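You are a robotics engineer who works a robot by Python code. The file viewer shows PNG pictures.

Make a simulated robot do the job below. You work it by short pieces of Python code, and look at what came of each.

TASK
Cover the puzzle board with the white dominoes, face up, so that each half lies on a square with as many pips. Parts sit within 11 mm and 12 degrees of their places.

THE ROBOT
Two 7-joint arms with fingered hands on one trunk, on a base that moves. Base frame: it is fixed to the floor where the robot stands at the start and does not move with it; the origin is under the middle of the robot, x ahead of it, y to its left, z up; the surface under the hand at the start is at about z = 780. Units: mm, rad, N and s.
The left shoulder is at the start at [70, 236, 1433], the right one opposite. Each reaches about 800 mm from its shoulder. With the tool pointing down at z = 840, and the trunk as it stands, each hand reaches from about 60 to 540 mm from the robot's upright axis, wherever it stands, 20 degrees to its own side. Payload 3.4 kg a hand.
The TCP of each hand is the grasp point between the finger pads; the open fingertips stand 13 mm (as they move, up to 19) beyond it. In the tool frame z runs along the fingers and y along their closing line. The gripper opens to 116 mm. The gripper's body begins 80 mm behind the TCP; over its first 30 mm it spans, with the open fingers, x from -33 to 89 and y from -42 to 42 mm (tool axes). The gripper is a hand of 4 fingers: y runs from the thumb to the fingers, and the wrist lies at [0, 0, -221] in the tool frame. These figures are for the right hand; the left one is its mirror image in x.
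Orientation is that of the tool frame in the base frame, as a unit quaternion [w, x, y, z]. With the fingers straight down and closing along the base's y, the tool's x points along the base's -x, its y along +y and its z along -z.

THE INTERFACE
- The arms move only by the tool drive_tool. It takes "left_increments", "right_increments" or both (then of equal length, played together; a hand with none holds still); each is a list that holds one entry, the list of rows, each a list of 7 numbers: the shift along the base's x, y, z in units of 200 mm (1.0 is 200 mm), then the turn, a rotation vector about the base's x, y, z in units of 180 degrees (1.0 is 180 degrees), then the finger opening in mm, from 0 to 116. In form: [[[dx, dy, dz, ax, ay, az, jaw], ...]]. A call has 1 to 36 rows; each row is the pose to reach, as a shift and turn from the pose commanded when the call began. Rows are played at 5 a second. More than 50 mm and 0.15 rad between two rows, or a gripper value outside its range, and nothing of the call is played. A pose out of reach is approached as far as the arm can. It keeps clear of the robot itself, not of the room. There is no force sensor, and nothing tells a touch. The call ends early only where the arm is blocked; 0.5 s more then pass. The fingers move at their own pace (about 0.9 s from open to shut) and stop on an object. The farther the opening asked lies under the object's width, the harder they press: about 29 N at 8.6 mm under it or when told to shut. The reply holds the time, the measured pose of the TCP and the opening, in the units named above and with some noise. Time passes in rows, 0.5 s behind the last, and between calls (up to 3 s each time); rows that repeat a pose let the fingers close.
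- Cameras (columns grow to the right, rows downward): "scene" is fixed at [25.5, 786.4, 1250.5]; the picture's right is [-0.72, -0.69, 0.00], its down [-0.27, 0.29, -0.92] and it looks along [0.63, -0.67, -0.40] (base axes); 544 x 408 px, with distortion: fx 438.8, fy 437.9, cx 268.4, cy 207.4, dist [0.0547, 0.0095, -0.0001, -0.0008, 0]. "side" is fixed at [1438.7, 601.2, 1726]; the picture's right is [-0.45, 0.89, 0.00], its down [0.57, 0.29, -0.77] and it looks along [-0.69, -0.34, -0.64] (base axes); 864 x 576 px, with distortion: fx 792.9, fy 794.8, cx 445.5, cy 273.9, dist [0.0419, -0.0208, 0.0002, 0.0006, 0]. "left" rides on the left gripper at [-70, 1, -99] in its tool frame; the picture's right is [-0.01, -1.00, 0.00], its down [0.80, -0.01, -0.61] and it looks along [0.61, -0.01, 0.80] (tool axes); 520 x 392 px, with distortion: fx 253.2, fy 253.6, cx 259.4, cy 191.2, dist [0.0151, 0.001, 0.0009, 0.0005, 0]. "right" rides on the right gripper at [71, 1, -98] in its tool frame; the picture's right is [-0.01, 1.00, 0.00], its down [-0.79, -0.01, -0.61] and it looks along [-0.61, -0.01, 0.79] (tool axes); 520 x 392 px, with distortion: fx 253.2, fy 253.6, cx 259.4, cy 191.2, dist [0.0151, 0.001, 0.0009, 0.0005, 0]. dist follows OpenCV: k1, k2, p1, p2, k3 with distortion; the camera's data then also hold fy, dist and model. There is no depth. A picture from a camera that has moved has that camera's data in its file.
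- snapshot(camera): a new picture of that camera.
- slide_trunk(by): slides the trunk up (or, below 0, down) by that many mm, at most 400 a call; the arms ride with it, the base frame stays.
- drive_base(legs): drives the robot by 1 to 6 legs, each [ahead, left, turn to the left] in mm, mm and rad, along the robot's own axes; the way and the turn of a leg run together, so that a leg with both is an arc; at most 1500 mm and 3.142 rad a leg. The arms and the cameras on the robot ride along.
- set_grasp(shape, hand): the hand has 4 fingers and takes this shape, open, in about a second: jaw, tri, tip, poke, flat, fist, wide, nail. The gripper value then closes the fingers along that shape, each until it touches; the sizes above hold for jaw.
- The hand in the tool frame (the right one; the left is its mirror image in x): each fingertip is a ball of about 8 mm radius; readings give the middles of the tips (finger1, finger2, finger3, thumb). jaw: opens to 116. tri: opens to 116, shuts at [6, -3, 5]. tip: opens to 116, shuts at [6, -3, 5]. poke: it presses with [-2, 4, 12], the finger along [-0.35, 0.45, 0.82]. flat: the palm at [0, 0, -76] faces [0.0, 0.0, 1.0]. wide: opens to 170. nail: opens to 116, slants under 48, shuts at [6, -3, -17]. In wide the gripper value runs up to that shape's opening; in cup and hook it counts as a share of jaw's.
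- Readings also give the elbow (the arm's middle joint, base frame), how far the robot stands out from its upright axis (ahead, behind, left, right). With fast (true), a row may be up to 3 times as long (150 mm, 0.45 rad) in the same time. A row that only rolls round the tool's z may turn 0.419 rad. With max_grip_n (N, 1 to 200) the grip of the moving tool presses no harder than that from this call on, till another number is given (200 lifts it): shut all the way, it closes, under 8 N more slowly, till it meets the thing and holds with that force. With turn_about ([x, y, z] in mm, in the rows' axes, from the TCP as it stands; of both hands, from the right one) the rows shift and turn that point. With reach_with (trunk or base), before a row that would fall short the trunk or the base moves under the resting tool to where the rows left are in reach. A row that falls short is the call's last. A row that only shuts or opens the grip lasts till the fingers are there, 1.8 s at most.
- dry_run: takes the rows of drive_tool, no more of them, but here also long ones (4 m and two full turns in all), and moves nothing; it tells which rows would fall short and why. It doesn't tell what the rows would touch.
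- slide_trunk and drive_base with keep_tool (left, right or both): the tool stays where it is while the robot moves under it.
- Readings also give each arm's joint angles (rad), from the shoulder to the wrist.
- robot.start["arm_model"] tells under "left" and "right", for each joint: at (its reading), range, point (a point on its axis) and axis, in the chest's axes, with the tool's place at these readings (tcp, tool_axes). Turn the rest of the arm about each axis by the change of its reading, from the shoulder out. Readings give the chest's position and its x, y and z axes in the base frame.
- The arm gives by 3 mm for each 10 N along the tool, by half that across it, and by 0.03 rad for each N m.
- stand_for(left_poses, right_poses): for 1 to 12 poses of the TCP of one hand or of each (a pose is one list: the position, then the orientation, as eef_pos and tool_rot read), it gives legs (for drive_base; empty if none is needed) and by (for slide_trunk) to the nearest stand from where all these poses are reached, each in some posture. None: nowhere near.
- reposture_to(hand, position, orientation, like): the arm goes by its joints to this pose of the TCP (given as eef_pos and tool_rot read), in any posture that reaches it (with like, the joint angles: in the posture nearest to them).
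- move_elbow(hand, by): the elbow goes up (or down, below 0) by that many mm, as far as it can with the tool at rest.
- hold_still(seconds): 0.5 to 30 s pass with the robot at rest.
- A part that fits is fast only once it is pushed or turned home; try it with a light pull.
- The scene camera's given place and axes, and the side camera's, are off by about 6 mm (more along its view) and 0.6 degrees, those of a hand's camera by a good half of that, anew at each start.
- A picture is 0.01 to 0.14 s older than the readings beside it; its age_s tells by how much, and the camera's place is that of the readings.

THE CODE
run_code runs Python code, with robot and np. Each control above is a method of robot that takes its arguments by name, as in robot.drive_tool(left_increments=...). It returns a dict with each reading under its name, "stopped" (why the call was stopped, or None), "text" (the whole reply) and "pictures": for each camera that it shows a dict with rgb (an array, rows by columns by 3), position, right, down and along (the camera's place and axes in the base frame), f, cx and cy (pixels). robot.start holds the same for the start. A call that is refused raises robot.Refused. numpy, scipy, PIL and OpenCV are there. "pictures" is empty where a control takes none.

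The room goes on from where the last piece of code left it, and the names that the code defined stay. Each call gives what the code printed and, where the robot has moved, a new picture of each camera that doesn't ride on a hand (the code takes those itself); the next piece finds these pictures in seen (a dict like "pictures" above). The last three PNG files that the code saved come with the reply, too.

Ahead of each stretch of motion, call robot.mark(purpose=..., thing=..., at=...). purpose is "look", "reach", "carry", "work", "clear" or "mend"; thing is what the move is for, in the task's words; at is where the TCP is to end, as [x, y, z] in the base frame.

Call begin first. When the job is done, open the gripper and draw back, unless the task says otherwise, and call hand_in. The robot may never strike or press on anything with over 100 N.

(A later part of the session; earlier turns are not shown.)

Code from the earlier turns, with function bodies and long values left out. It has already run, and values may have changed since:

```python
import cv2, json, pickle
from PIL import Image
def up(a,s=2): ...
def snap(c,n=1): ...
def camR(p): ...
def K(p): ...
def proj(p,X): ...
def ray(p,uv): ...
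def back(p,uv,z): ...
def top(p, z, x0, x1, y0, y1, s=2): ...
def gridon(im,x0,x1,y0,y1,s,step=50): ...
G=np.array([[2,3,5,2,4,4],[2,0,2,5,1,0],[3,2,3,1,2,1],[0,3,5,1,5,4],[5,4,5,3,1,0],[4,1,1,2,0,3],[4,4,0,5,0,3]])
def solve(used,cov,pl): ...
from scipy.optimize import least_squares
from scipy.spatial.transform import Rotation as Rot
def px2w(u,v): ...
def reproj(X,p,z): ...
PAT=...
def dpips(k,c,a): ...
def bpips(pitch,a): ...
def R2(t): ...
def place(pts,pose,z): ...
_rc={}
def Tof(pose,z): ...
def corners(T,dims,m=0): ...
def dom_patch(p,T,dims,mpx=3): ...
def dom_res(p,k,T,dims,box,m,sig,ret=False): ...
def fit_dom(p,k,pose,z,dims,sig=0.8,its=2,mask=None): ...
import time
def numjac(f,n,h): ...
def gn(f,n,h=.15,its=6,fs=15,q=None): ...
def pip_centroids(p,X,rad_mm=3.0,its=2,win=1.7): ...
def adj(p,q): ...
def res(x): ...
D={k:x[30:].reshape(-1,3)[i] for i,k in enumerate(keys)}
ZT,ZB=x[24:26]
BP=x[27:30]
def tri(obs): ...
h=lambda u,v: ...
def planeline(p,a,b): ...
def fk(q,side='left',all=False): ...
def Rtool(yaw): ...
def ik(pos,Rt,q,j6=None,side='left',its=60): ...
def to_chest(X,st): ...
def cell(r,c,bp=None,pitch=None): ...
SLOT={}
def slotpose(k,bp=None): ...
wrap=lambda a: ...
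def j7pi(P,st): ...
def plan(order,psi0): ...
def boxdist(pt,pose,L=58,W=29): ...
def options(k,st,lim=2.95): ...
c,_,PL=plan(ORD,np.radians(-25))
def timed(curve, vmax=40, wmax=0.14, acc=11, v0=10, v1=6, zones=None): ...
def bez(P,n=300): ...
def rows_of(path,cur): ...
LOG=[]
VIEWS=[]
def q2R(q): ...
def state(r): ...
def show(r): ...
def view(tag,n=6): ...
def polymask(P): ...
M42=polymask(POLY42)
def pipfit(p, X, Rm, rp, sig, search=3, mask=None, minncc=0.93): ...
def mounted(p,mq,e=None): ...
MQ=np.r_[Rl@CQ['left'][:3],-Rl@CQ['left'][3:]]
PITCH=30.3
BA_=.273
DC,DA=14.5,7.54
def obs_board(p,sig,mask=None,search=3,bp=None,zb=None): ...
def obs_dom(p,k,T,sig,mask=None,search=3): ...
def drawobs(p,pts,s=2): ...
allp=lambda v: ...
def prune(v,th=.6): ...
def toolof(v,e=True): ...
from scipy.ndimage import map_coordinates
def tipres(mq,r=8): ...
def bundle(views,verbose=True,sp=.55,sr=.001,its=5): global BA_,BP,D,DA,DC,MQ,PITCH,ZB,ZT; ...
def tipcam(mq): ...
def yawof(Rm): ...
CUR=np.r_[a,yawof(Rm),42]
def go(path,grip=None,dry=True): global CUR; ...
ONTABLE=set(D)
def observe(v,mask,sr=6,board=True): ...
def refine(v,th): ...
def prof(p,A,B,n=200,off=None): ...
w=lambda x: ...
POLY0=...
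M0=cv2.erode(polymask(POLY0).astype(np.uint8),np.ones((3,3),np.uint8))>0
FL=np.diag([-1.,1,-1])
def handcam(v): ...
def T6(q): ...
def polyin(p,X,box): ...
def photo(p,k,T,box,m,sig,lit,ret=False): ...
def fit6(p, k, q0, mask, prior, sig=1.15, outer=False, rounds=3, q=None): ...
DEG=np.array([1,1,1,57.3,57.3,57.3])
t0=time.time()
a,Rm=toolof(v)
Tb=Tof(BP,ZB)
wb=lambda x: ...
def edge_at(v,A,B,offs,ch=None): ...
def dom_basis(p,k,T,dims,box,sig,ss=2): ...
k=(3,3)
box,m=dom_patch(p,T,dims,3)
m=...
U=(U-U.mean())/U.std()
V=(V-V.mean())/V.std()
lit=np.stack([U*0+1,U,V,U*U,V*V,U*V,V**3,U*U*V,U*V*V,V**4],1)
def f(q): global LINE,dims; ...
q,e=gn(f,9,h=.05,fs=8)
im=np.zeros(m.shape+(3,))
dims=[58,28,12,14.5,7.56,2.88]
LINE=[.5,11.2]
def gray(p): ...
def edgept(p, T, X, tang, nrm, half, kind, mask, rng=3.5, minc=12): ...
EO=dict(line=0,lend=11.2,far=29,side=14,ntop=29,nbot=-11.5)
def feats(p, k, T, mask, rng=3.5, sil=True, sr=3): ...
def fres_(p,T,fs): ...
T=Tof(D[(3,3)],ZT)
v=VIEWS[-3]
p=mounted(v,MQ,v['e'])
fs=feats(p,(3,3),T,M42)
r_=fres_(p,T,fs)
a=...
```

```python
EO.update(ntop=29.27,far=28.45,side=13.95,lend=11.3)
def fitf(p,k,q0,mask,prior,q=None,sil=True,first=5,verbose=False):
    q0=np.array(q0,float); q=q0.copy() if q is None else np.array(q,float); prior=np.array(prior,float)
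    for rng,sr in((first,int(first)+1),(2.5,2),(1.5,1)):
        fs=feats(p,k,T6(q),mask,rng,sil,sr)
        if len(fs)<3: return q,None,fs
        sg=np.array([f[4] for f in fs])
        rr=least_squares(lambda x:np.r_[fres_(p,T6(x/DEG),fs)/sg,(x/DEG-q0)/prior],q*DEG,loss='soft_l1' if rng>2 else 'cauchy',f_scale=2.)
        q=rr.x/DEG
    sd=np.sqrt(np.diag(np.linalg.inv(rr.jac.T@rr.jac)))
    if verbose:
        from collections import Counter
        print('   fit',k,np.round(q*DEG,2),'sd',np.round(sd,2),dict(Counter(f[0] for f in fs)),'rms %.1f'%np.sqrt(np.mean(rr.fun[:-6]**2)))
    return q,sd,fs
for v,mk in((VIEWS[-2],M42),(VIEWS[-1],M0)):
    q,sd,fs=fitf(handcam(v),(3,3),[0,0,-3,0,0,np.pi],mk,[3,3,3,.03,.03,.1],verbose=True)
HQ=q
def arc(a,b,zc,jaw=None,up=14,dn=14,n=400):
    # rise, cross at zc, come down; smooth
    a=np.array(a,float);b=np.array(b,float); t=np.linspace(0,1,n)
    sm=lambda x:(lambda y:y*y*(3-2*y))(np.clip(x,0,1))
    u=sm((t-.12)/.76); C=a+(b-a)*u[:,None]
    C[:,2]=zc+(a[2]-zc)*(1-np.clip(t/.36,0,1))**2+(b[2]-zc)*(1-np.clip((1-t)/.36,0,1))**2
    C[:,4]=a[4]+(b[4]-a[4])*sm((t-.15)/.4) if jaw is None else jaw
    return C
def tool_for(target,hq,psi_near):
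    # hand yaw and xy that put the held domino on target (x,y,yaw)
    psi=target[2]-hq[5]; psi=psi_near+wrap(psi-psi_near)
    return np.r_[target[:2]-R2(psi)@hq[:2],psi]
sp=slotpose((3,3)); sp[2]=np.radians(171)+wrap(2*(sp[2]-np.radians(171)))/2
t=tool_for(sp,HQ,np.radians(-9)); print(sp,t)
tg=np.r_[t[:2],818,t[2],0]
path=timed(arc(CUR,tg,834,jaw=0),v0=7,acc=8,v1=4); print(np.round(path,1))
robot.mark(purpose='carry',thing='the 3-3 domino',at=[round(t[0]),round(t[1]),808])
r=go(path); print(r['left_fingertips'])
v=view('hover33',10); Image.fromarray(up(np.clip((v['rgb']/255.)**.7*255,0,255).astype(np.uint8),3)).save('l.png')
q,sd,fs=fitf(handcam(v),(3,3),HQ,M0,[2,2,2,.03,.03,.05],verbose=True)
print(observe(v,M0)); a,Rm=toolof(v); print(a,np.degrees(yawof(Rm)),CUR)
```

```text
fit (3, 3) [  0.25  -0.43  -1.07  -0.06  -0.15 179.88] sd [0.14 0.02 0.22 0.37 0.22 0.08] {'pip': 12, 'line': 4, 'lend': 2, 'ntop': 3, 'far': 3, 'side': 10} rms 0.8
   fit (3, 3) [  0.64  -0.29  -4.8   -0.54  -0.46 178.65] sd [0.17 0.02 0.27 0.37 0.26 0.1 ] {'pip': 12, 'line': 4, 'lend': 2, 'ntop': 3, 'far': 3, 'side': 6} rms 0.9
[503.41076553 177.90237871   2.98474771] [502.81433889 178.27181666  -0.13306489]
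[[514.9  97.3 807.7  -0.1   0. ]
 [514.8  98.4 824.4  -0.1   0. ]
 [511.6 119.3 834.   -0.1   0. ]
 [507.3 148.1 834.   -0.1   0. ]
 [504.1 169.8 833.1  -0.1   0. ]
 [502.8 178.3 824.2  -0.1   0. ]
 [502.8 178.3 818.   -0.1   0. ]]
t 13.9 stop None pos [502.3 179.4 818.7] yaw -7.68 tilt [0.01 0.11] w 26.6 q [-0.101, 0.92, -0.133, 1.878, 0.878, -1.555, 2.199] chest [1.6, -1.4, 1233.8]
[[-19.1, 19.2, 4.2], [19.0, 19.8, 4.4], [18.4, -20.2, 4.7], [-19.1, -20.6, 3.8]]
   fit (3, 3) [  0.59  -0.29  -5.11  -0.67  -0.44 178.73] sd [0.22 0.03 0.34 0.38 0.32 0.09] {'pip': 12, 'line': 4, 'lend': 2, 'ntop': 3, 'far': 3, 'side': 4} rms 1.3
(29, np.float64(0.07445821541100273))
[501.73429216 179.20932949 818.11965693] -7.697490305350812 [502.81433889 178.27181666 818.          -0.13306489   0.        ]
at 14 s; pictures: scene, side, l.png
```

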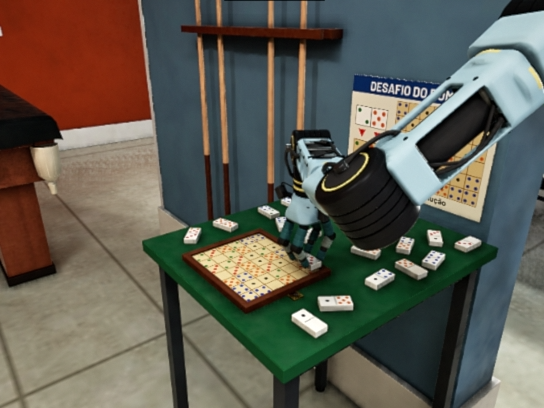

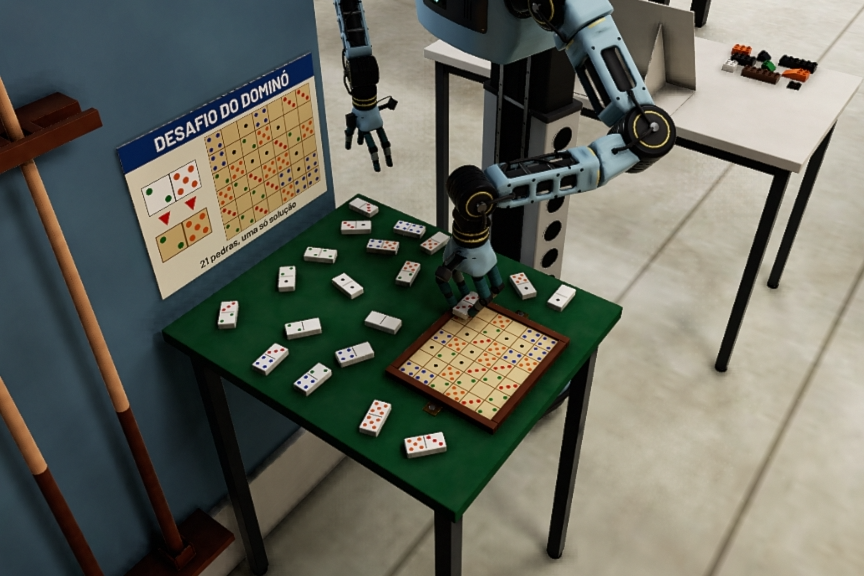

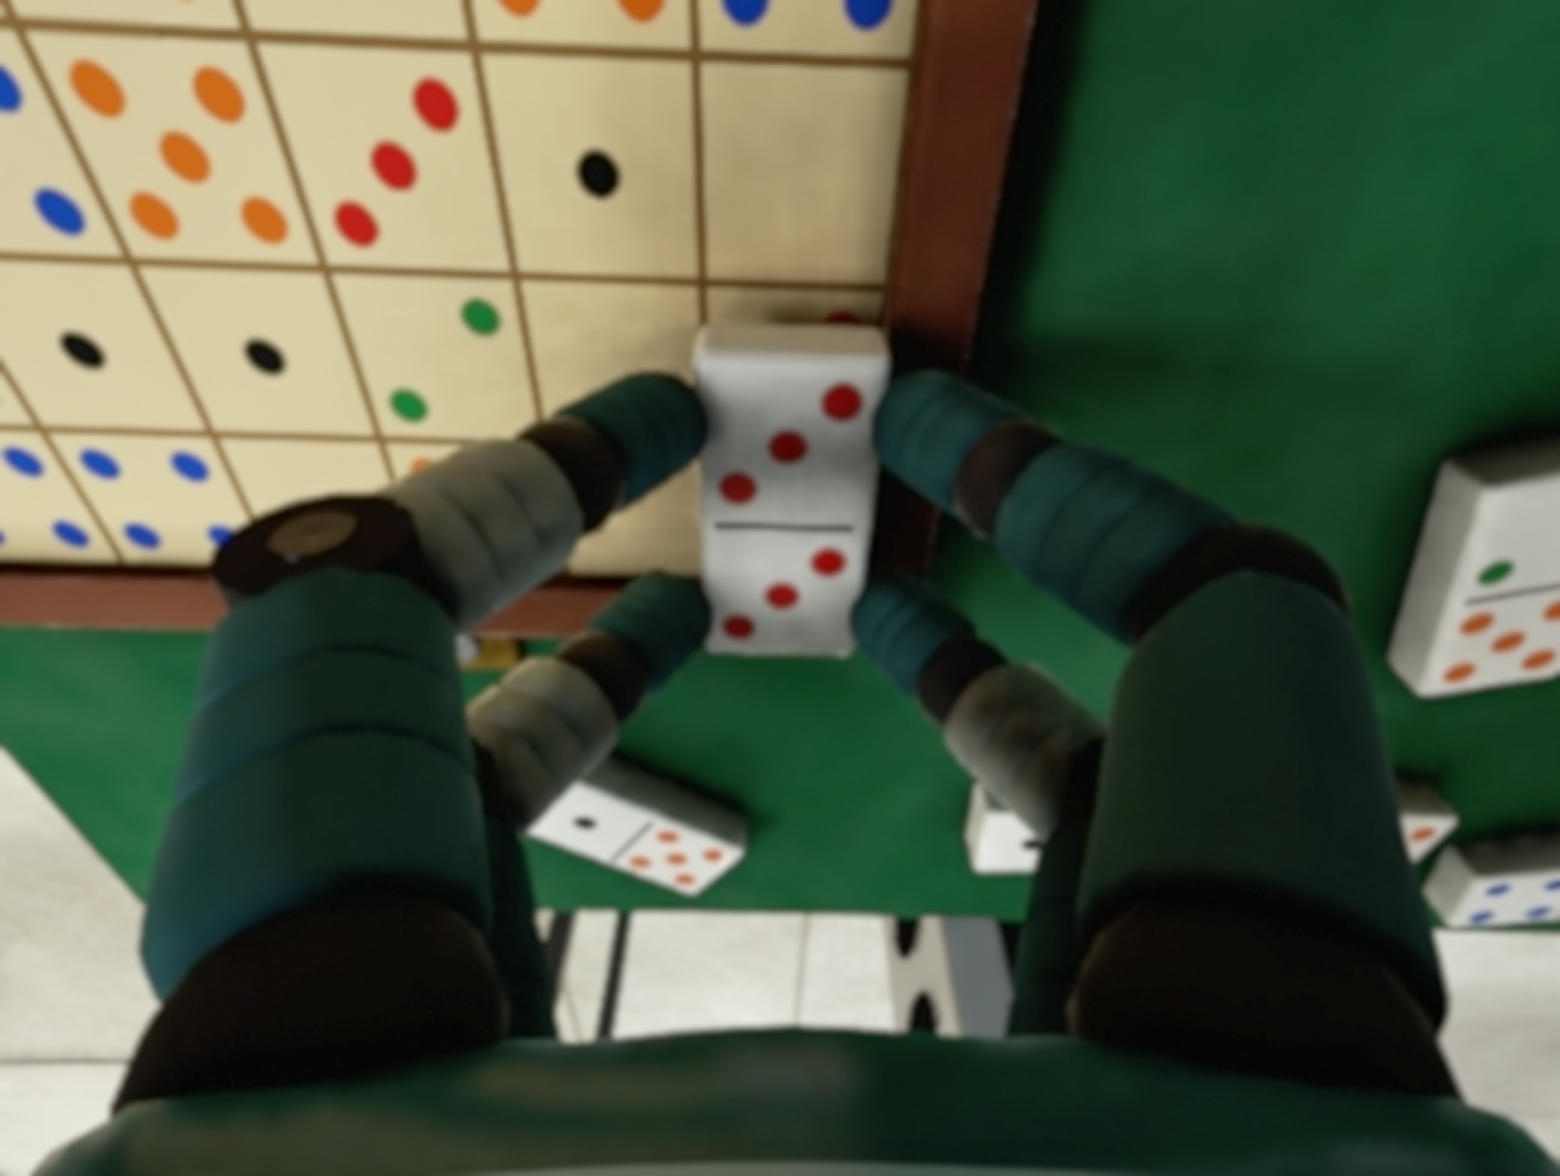

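```python
def handpose(v):
    a,Rm=toolof(v); return Rm@FL,a
def domworld(v,hq):
    Rh,a=handpose(v); Rd,t=T6(hq); Rw=Rh@Rd; return Rw,Rh@t+a
def inboard(Tw,k):
    # offset of a domino from its place, in the board's axes (u far, v left), yaw in degrees, z of the top over the board
    sp=slotpose(k); yaw=np.arctan2(Tw[0][1,0],Tw[0][0,0]); dy=wrap(yaw-sp[2])
    if k[0]==k[1]: dy=wrap(2*dy)/2
    c=Tw[1]-Tw[0][:,2]*6
    return np.r_[R2(-BP[2])@(c[:2]-sp[:2]),np.degrees(dy),Tw[1][2]-ZB,np.degrees(R2(-BP[2])@Tw[0][:2,2])]
HQ=(HQ+q)/2
o=inboard(domworld(v,HQ),(3,3)); print(np.round(o,2))
tg=CUR.copy(); tg[:2]-=R2(BP[2])@o[:2]; tg[3]-=np.radians(o[2]); tg[2]-=o[3]-12.3
m1=tg.copy(); m1[2]+=7; m2=tg.copy(); m2[2]+=2.5
r=go([m1,m2,tg])
v=view('down33',10); q,sd,fs=fitf(handcam(v),(3,3),HQ,M0,[2,2,2,.03,.03,.05],verbose=True)
print(observe(v,M0)); a,Rm=toolof(v); print(a,np.degrees(yawof(Rm)),CUR); print(np.round(inboard(domworld(v,(q+HQ)/2),(3,3)),2))
Image.fromarray(up(np.clip((v['rgb']/255.)**.7*255,0,255).astype(np.uint8),3)).save('l.png')
```

```text
[-1.18  0.7  -0.03 23.59 -0.52  0.54]
t 14.8 stop None pos [502.6 178.4 808.7] yaw -7.68 tilt [0.01 0.11] w 26.6 q [-0.087, 0.901, -0.155, 1.848, 0.859, -1.539, 2.19] chest [1.6, -1.3, 1233.8]
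   fit (3, 3) [  0.56  -0.28  -5.16  -0.65  -0.37 178.67] sd [0.2  0.03 0.32 0.4  0.31 0.1 ] {'pip': 12, 'line': 4, 'lend': 2, 'ntop': 3, 'far': 3, 'side': 6} rms 1.2
(24, np.float64(0.09071468020113116))
[503.09745927 177.41901334 808.86765391] -7.690728153947649 [503.86851319 177.39481178 806.70535749  -0.13250139   0.        ]
[ 0.41 -0.84 -0.04 14.24 -0.46  0.53]
at 15 s; pictures: scene, side, l.png
```

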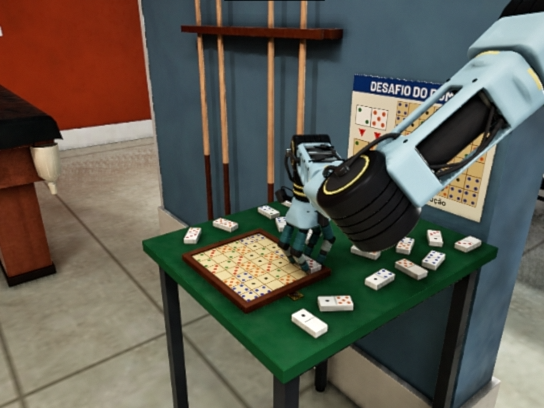

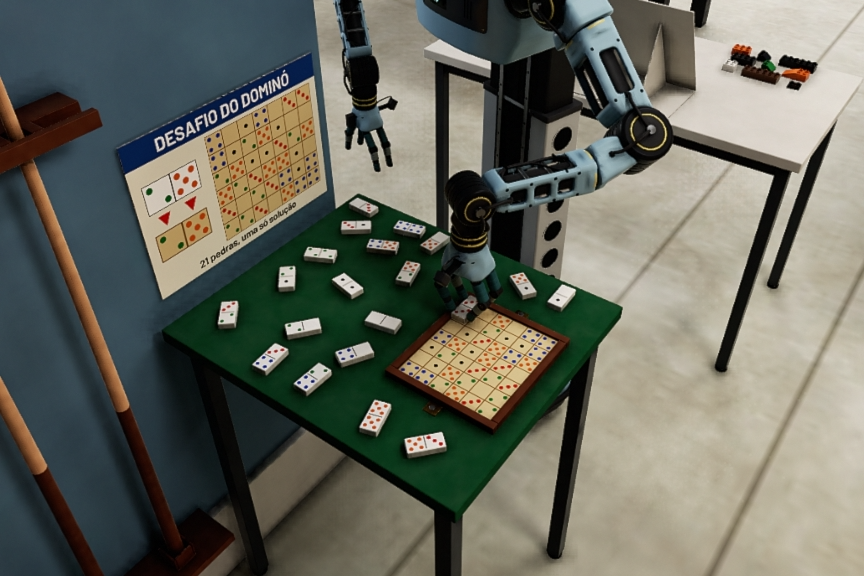

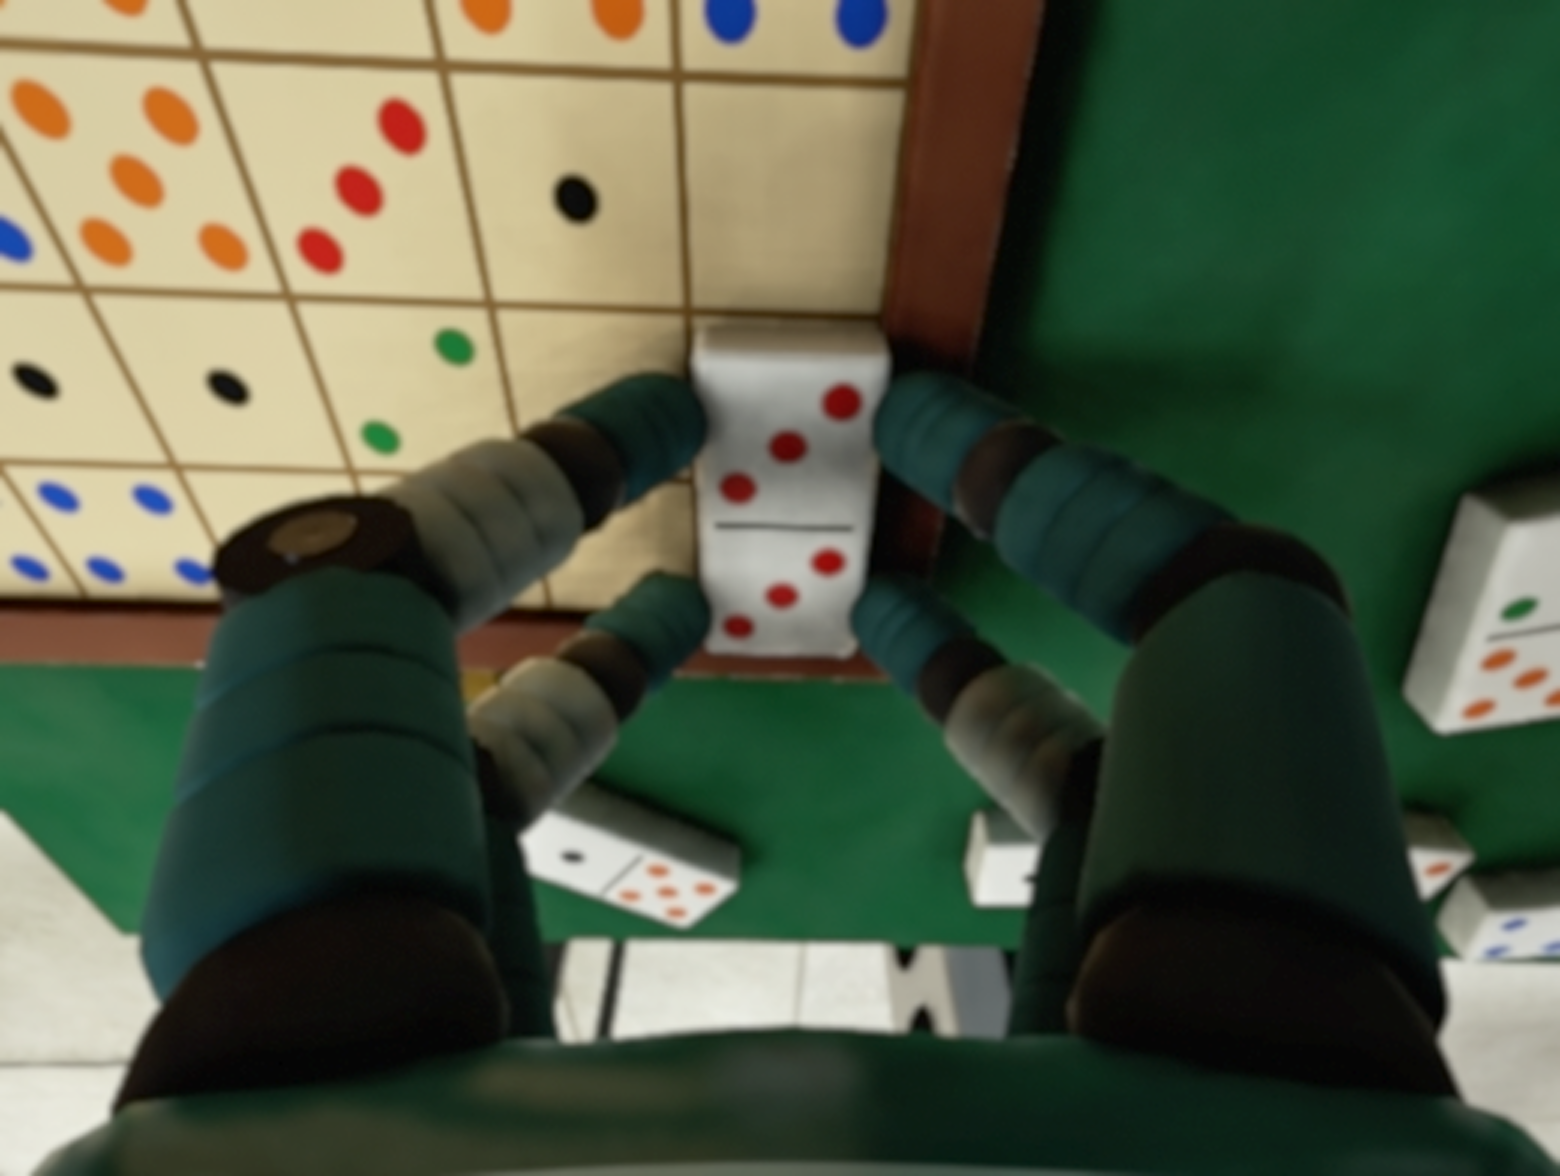

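```python
v2=view('down33b',6); print(observe(v2,M0)); print(toolof(v2)[0]); VIEWS.pop()
tg=CUR.copy(); tg[2]-=1.9; tg[:2]+=R2(BP[2])@[-.2,.4]; op=tg.copy(); op[4]=42
robot.mark(purpose='carry',thing='the 3-3 domino',at=[503,178,807])
r=go([tg,tg,op]); print(r['left_fingertips'])
v=view('rel33',10); print(observe(v,M42)); a,Rm=toolof(v); print(a,np.degrees(yawof(Rm)),CUR)
def placed(v,k,mask=M42,verbose=True,T0=None):
    p=mounted(v,MQ,v['e']); sp=slotpose(k)
    q0=np.r_[sp[:2],ZB+12,0,0,sp[2]]
    q,sd,fs=fitf(p,k,q0,mask,[3,3,1,.02,.02,.05],sil=False,verbose=verbose,q=T0)
    return q,inboard(T6(q),k)
q,o=placed(v,(3,3)); print(np.round(o,2))
Image.fromarray(up(np.clip((v['rgb']/255.)**.7*255,0,255).astype(np.uint8),2)).save('l.png')
```

```text
(24, np.float64(0.08908214553652273))
[503.09800688 177.4194103  808.8668619 ]
t 16.7 stop None pos [501.6 176.  804.6] yaw -7.68 tilt [ 0.11 -0.01] w 40.9 q [-0.089, 0.897, -0.161, 1.843, 0.855, -1.531, 2.187] chest [0.1, -1.8, 1232.8]
[[-19.1, 22.8, 4.2], [18.5, 22.8, 2.2], [18.8, -27.9, 3.6], [-19.2, -29.9, 3.9]]
(23, np.float64(0.09381899250136884))
[502.56805786 176.31516457 805.50339429] -7.744892531757703 [503.73344925 177.82114232 804.80535749  -0.13250139  42.        ]
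   fit (3, 3) [503.19 177.84 802.23  -0.27   0.31 171.63] sd [0.26 0.05 0.39 0.35 0.36 0.11] {'pip': 12, 'line': 4, 'lend': 2, 'ntop': 3} rms 1.0
[-0.24 -0.13  0.6  12.66  0.26  0.31]
at 17 s; pictures: scene, side, l.png
```

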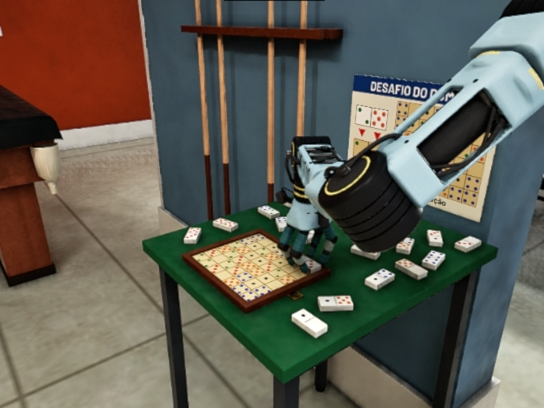

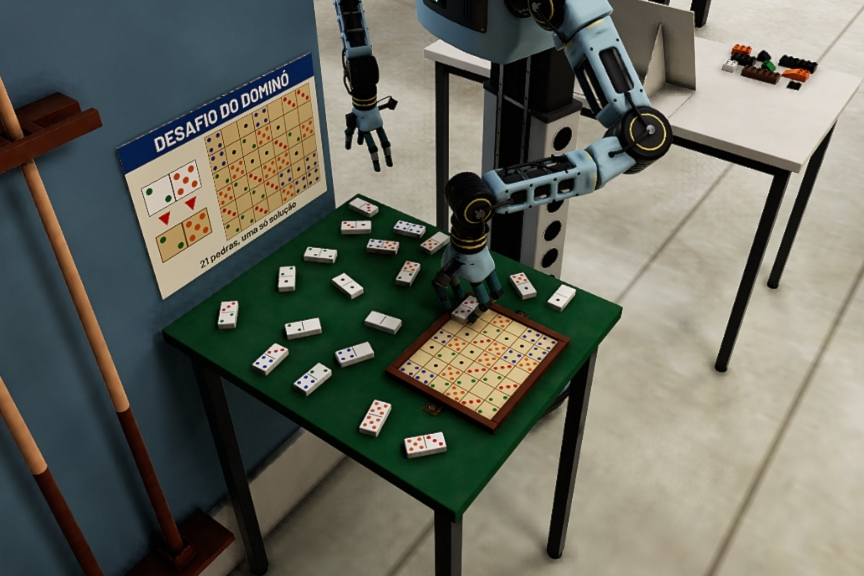

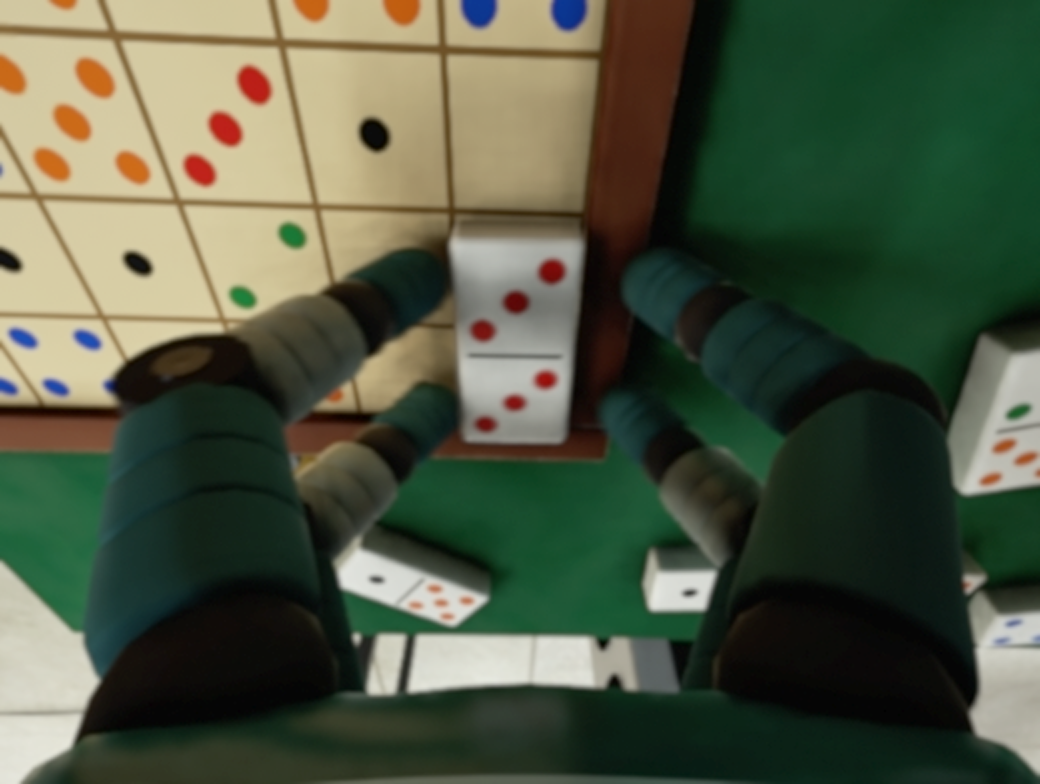

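```python
v2=snap('left',10); print(v2['position'],v['position'],v2['age_s'])
g_=lambda a:np.clip((a/255.)**.6*255,0,255).astype(np.uint8)
Image.fromarray(np.vstack([up(g_(v['rgb'][100:260,130:400]),4),up(g_(v2['rgb'][100:260,130:400]),4)])).save('a.png')
print(robot.dry_run(left_increments=[[[0,0,0.0,0,0,0,42]]])['text'])
print(LOG[-1]['text'])
Image.fromarray(np.hstack([up(g_(snap('side',10)['rgb'][230:340,420:530]),7),up(g_(snap('scene',10)['rgb'][190:300,250:360]),7)])).save('b.png')
```

```text
[571.9 167.6 905.7] [571.84 167.23 905.5 ] 0.082
every row is in reach
left fingertips at the last pose, as now bent (base frame): [[525.0, 196.0, 801.0], [487.0, 202.0, 801.0], [481.0, 155.0, 800.0], [519.0, 150.0, 801.0]]
time_s: 16.7
left_eef_pos: [501.6, 176.0, 804.6]
left_tool_rot: [0.001, 0.067, 0.998, 0.0]
left_width: 40.9
left_shape: jaw
left_fingertips: [[-19.1, 22.8, 4.2], [18.5, 22.8, 2.2], [18.8, -27.9, 3.6], [-19.2, -29.9, 3.9]]
left_joint angles: [-0.089, 0.897, -0.161, 1.843, 0.855, -1.531, 2.187]
left_elbow: [268.3, 368.0, 1055.5]
right_eef_pos: [-29.7, -351.8, 680.4]
right_tool_rot: [0.0, 0.219, 0.976, 0.0]
right_width: 115.8
right_shape: jaw
right_fingertips: [[19.2, 66.4, 4.7], [-18.7, 65.2, 5.6], [-19.3, -65.2, 4.3], [19.2, -65.8, 4.8]]
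right_joint angles: [-0.363, 1.342, -1.002, 2.058, 0.293, -0.728, -0.347]
right_elbow: [-165.1, -475.9, 1146.8]
left joints allow a turn about the tool's z of: [5.411, -1.745]
trunk travel left (down, up): [-740.0, 200.0]
robot x, y, heading: [2.4, -0.9, -0.445]
stands out: [473.0, 263.0, 520.0, 567.0]
chest position: [0.1, -1.8, 1232.8]
chest axes: [[0.9044, -0.4267, -0.0008], [0.4267, 0.9044, 0.0007], [0.0004, -0.001, 1.0]]
at 17 s; pictures: scene, side, a.png, b.png
```

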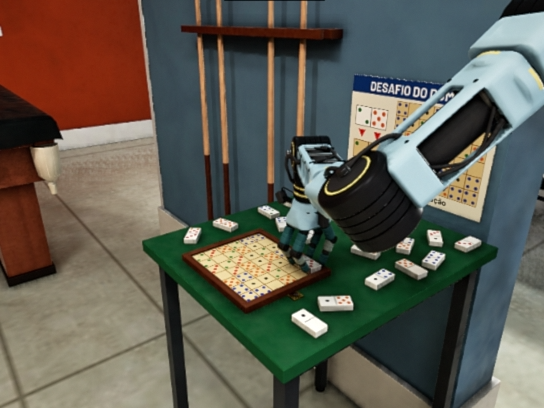

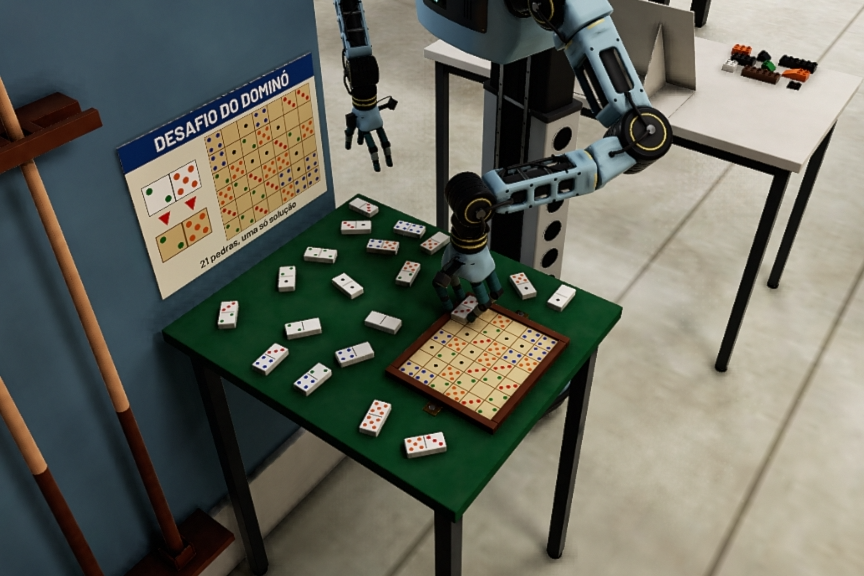

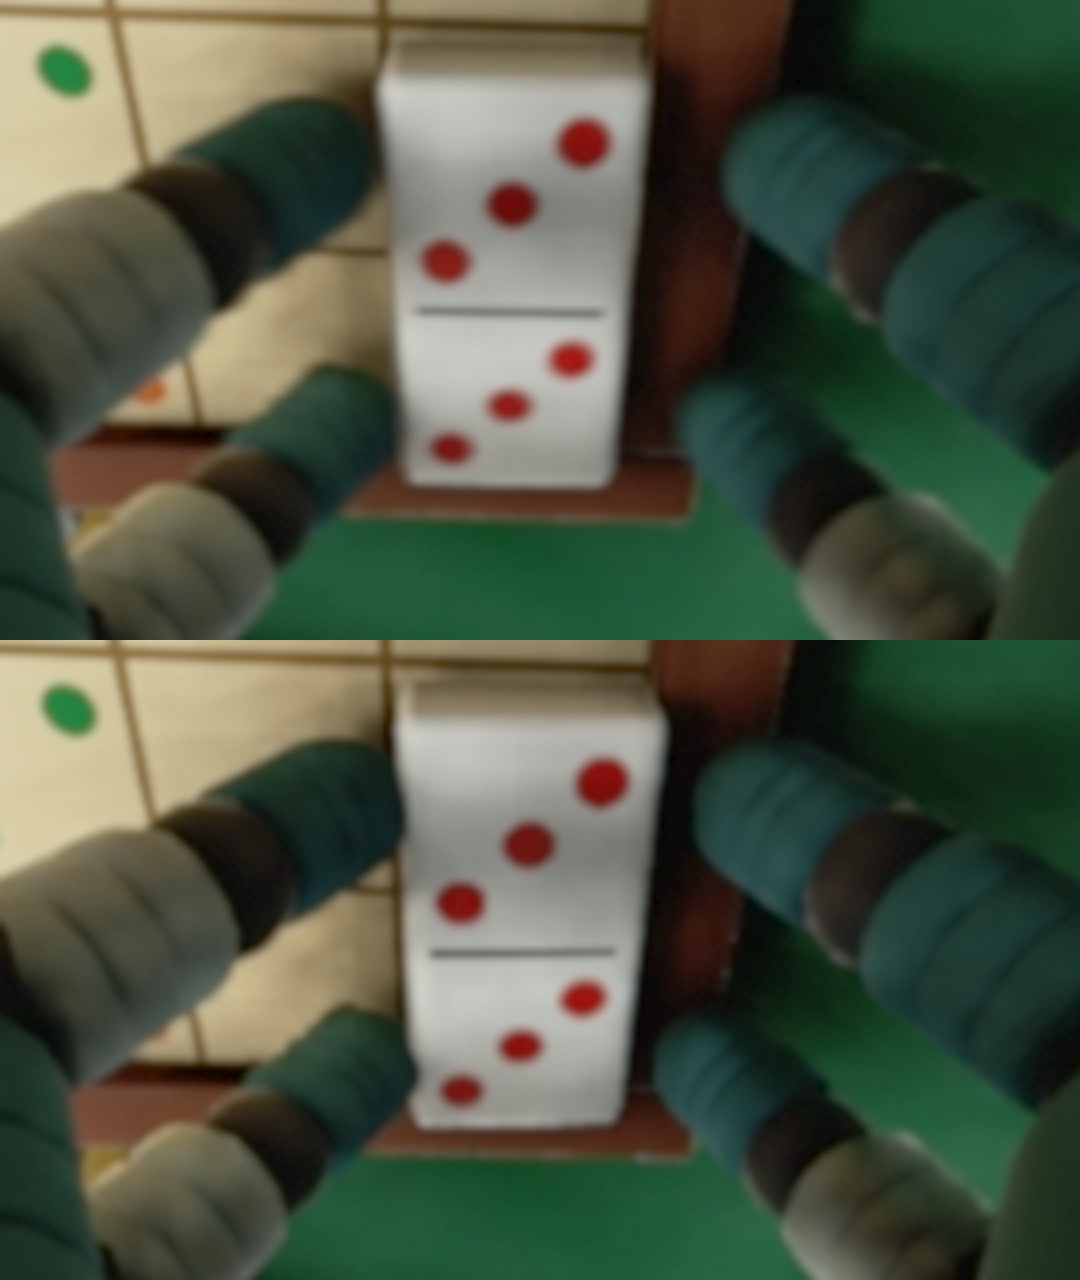

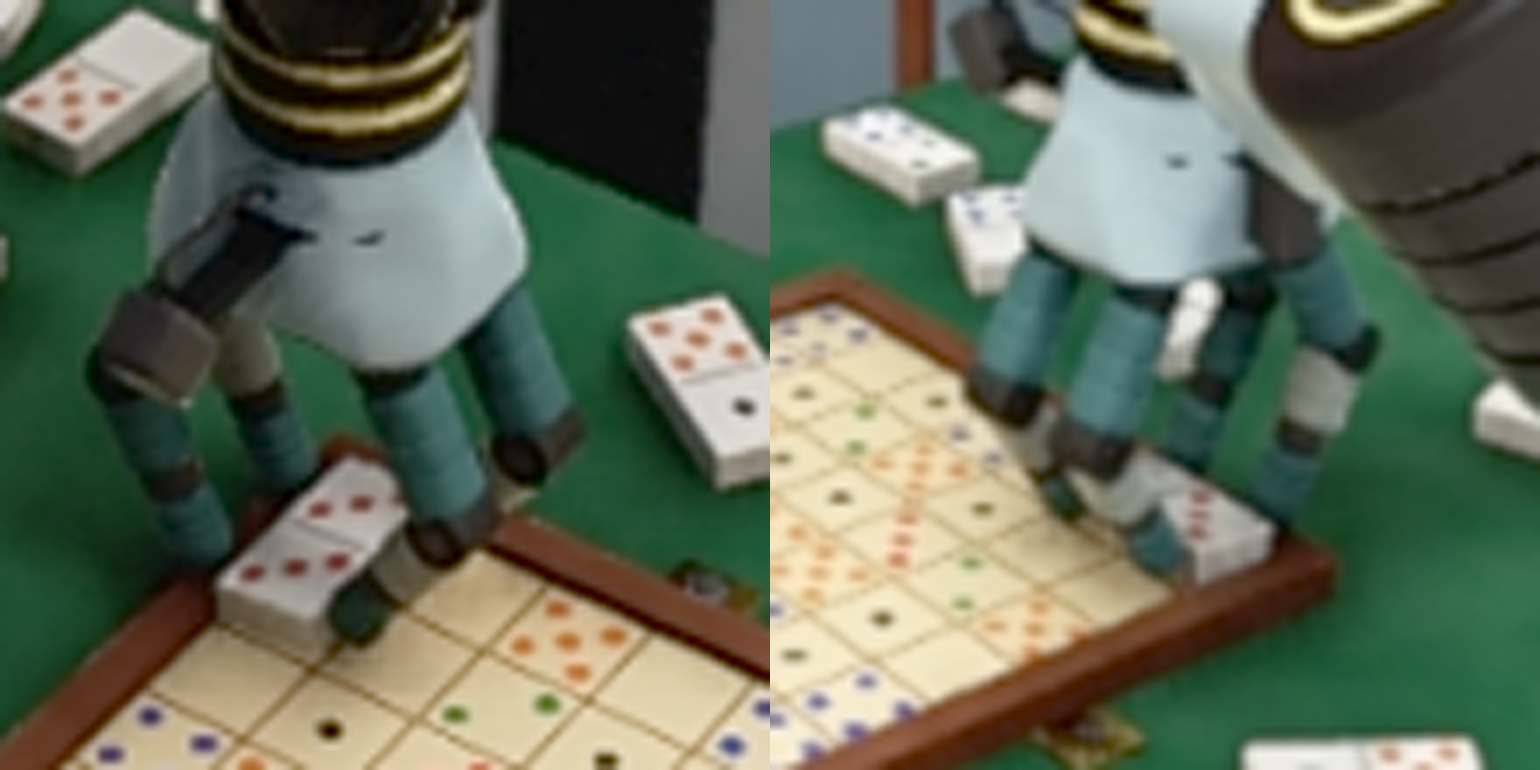

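```python
ss=[robot.snapshot(camera='left')['pictures']['left'] for i in range(4)]
print([(s['age_s'],s['position'].tolist()) for s in ss])
r=robot.hold_still(seconds=.5); LOG.append(r); show(r); print(r['left_fingertips'])
s2=[robot.snapshot(camera='left')['pictures']['left'] for i in range(4)]
print([(s['age_s'],s['position'].tolist()) for s in s2])
Image.fromarray(np.hstack([np.vstack([up(g_(s['rgb'][100:240,180:340]),2) for s in S_]) for S_ in(ss,s2)])).save('a.png')
```

```text
[(0.082, [571.9, 167.6, 905.7]), (0.082, [571.9, 167.6, 905.7]), (0.082, [571.9, 167.6, 905.7]), (0.082, [571.9, 167.6, 905.7])]
t 17.5 stop None pos [502.9 176.9 806.8] yaw -7.68 tilt [ 0.1  -0.24] w 36.2 q [-0.089, 0.897, -0.157, 1.843, 0.859, -1.531, 2.187] chest [-0.1, -1.6, 1232.8]
[[-18.9, 22.5, 4.7], [19.4, 22.1, 3.5], [19.3, -26.3, 3.5], [-18.6, -27.5, 3.8]]
[(0.092, [571.5, 168.1, 906.2]), (0.069, [571.5, 168.1, 906.2]), (0.079, [571.5, 168.1, 906.2]), (0.089, [571.5, 168.1, 906.2])]
at 18 s; pictures: scene, side, a.png
```

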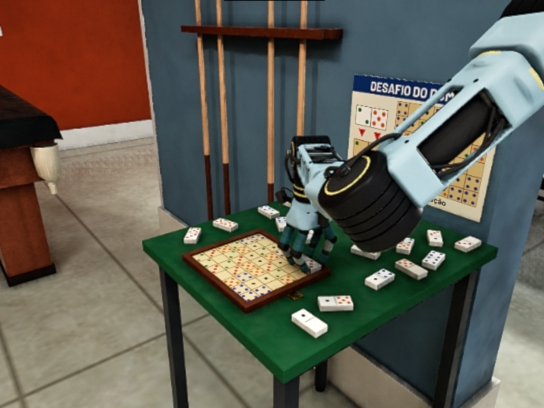

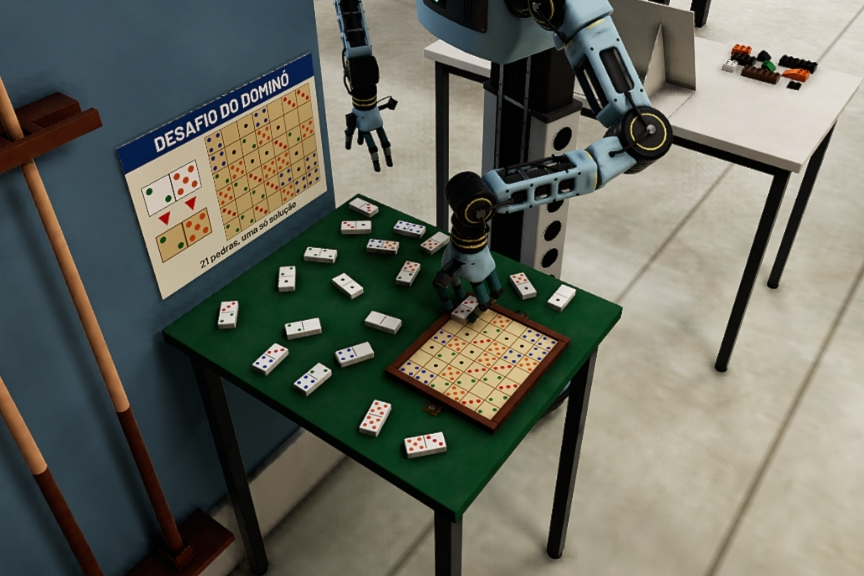

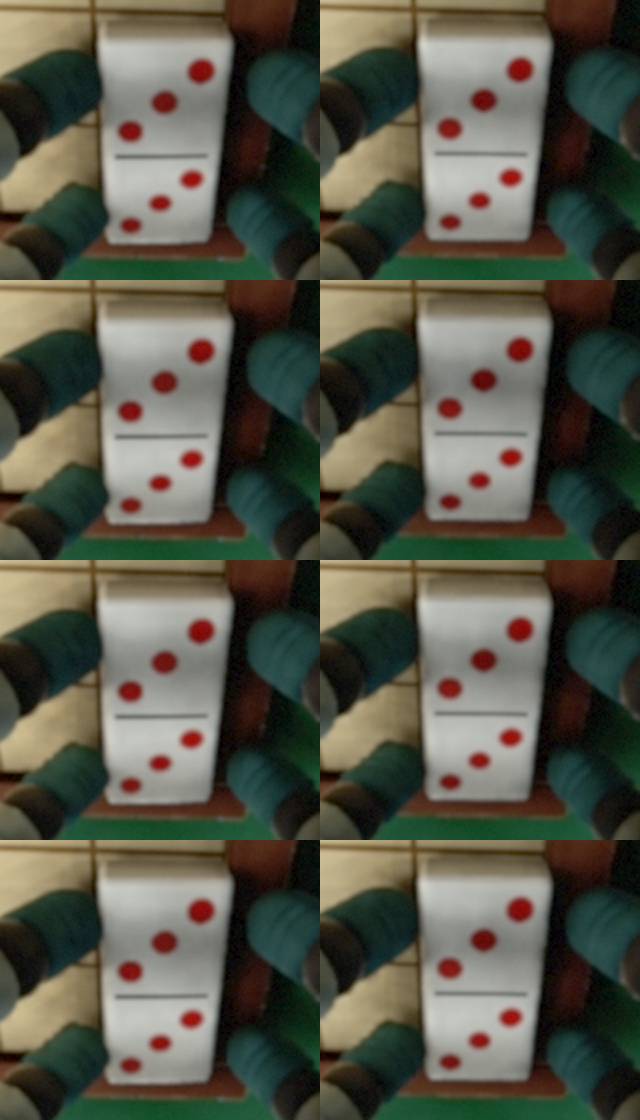

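```python
c0=CUR.copy(); rows=[]
for dz,j in((3,46),(7,46),(15,44),(26,42),(34,42)):
    c=c0.copy(); c[2]+=dz; c[4]=j; rows.append(c)
robot.mark(purpose='clear',thing='the 3-3 domino',at=[503,178,839])
r=go(rows); print(r['left_fingertips'])
v=view('up33',10); print(observe(v,M42)); a,Rm=toolof(v); print(a,np.degrees(yawof(Rm)),CUR)
q,o=placed(v,(3,3)); print(np.round(o,2))
Image.fromarray(up(g_(v['rgb']),2)).save('l.png')
```

```text
t 19.1 stop None pos [503.1 180.  838.2] yaw -7.68 tilt [0.12 0.11] w 42.1 q [-0.098, 0.939, -0.098, 1.916, 0.908, -1.604, 2.211] chest [0.9, -1.3, 1232.5]
[[-18.7, 28.8, 5.0], [18.0, 29.0, 5.3], [18.7, -28.9, 5.0], [-19.5, -29.4, 4.7]]
(36, np.float64(0.07034775410610195))
[503.0533608  179.43710808 837.97833969] -7.644868843504756 [503.73344925 177.82114232 838.80535749  -0.13250139  42.        ]
   fit (3, 3) [503.48 176.98 802.44  -0.57   0.09 170.96] sd [0.23 0.04 0.46 0.51 0.47 0.11] {'pip': 12, 'line': 4, 'lend': 2, 'ntop': 3} rms 1.0
[ 0.21 -0.97 -0.06 12.88 -0.    0.57]
at 19 s; pictures: scene, side, l.png
```

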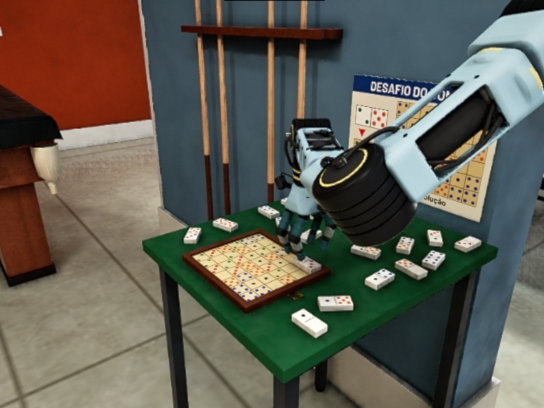

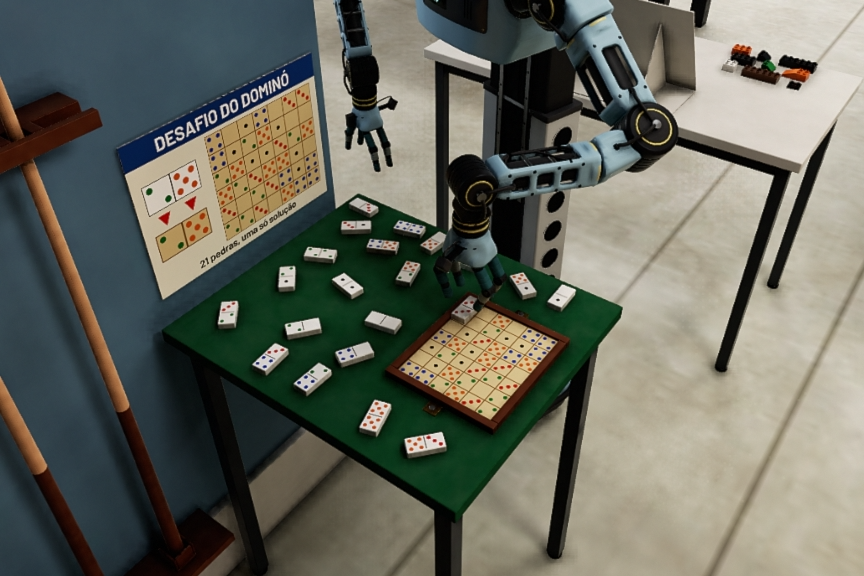

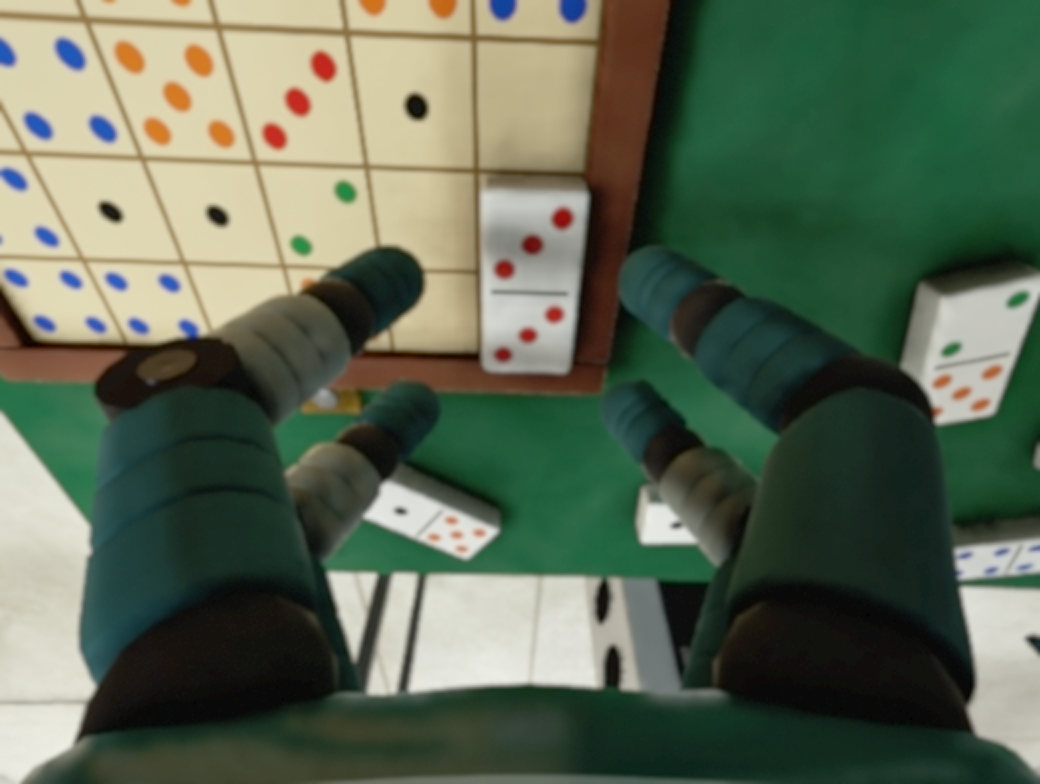

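```python
PLACED={(3,3):q}
PLAN={k:o for k,o in PL}
ERR=[]
def note_err(v,tag):
    a,Rm=toolof(v); e=np.r_[a-CUR[:3],np.degrees(wrap(yawof(Rm)-CUR[3]))]; ERR.append((tag,CUR.copy(),e,v['r']['left_joint angles']))
    print('  ',tag,'err',np.round(e,2),'z %.2f'%a[2]); return e
def travel(tg,zc,jaw=None,tail=(7.5,2.5),v0=9,rise=True):
    b=np.array(tg,float); b0=b.copy(); b0[2]+=tail[0]
    C=arc(CUR,b0,zc,jaw)
    if not rise:
        t=np.linspace(0,1,len(C)); y=np.clip(t/.88,0,1); u=y*y*(3-2*y); C[:,[0,1,3]]=(CUR+(b0-CUR)*u[:,None])[:,[0,1,3]]
    P=list(timed(C,v0=v0,acc=10,v1=10,vmax=44,wmax=.145))
    for dz in tail[1:]+(0,):
        c=b.copy(); c[2]+=dz; P.append(c)
    return np.array(P)
def nm(k): return 'the %d-%d domino'%k
def pick(k,zcmd=797.5,zc=842,rise=True,off=(0,0)):
    global HQ,HELD
    d=D[k]; psi=PLAN[k][0]+wrap(2*(d[2]-PLAN[k][0]))/2
    tg=np.r_[d[:2]-XYOFF+off,zcmd,psi,42]
    P=travel(tg,zc,rise=rise); cl=tg.copy(); cl[4]=0
    P=np.vstack([P,tg,cl])
    robot.mark(purpose='reach',thing=nm(k),at=[round(d[0]),round(d[1]),799])
    r=go(P,grip=8); print('  rows',len(P),r['left_fingertips'])
    ONTABLE.discard(k); HELD=k
    v=view('grip%d%d'%k,8); observe2(v,M0); note_err(v,'grip')
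    y0=wrap(d[2]-psi); y0=0 if abs(y0)<1.5 else np.pi
    HQ,sd,fs=fitf(handcam(v),k,[0,0,-6.5,0,0,y0],M0,[3,1.5,1.5,.012,.012,.04],verbose=True)
    return v
def covered():
    return {c for k in PLACED for c in SLOT[k]}
BCELL=[(r,c) for r in range(7) for c in range(6) for i in PAT[G[r,c]]]
def observe2(v,mask):
    # board pips (uncovered) and loose dominoes
    for sr,th in((5,1.5),(1,.8)):
        p=mounted(v,MQ,v.get('e')); cov=covered(); mk=mask.copy()
        if mask is M0: mk[105:225,226:302]=False
        X=place(bpips(PITCH,BA_*PITCH),BP,ZB); v['ob']=[]
        for q in PLACED.values():
            c=corners(T6(q),dims,.5)
            if ((c-p['position'])@p['along']).min()>15:
                m=np.zeros(mk.shape,np.uint8); cv2.fillConvexPoly(m,cv2.convexHull(np.clip(np.round(proj(p,c)),-3000,3000).astype(np.int32)),1); mk&=m==0
        for i,x in enumerate(X):
            if BCELL[i] in cov: continue
            c=pipfit(p,x,np.eye(3),3.3,1.15,sr,mk)
            if c is not None: v['ob'].append((i,c))
        v['od']={k:obs_dom(p,k,Tof(D[k],ZT),1.15,mk,sr) for k in ONTABLE}
        n=refine(v,th)
    print('   landmarks',len(v['ob']),n[0]-len(v['ob']),'res %.2f'%n[1])
def pic(v,name='l.png',s=2): Image.fromarray(up(g_(v['rgb']),s)).save(name)
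XYOFF=np.array([-.7,.5])
v=pick((0,0),rise=False,zc=838.8); pic(v)
```

```text
t 24.2 stop None pos [588.9  58.2 795.8] yaw -87.73 tilt [0. 0.] w 24.5 q [0.579, 0.642, -0.674, 1.323, 0.824, -1.517, 0.824] chest [1.5, -1.2, 1232.5]
  rows 18 [[-18.3, 21.1, 4.7], [18.8, 19.9, 3.9], [18.5, -18.8, 3.5], [-19.4, -18.4, 4.0]]
   landmarks 20 8 res 0.05
   grip err [-0.48  1.31 -1.51 -0.03] z 795.99
   fit (0, 0) [-0.    0.86 -3.8   0.05  1.    0.83] sd [0.26 0.06 0.38 0.62 0.4  0.48] {'line': 4, 'lend': 2, 'ntop': 3, 'far': 3, 'side': 5} rms 0.5
at 24 s; pictures: scene, side, l.png
```

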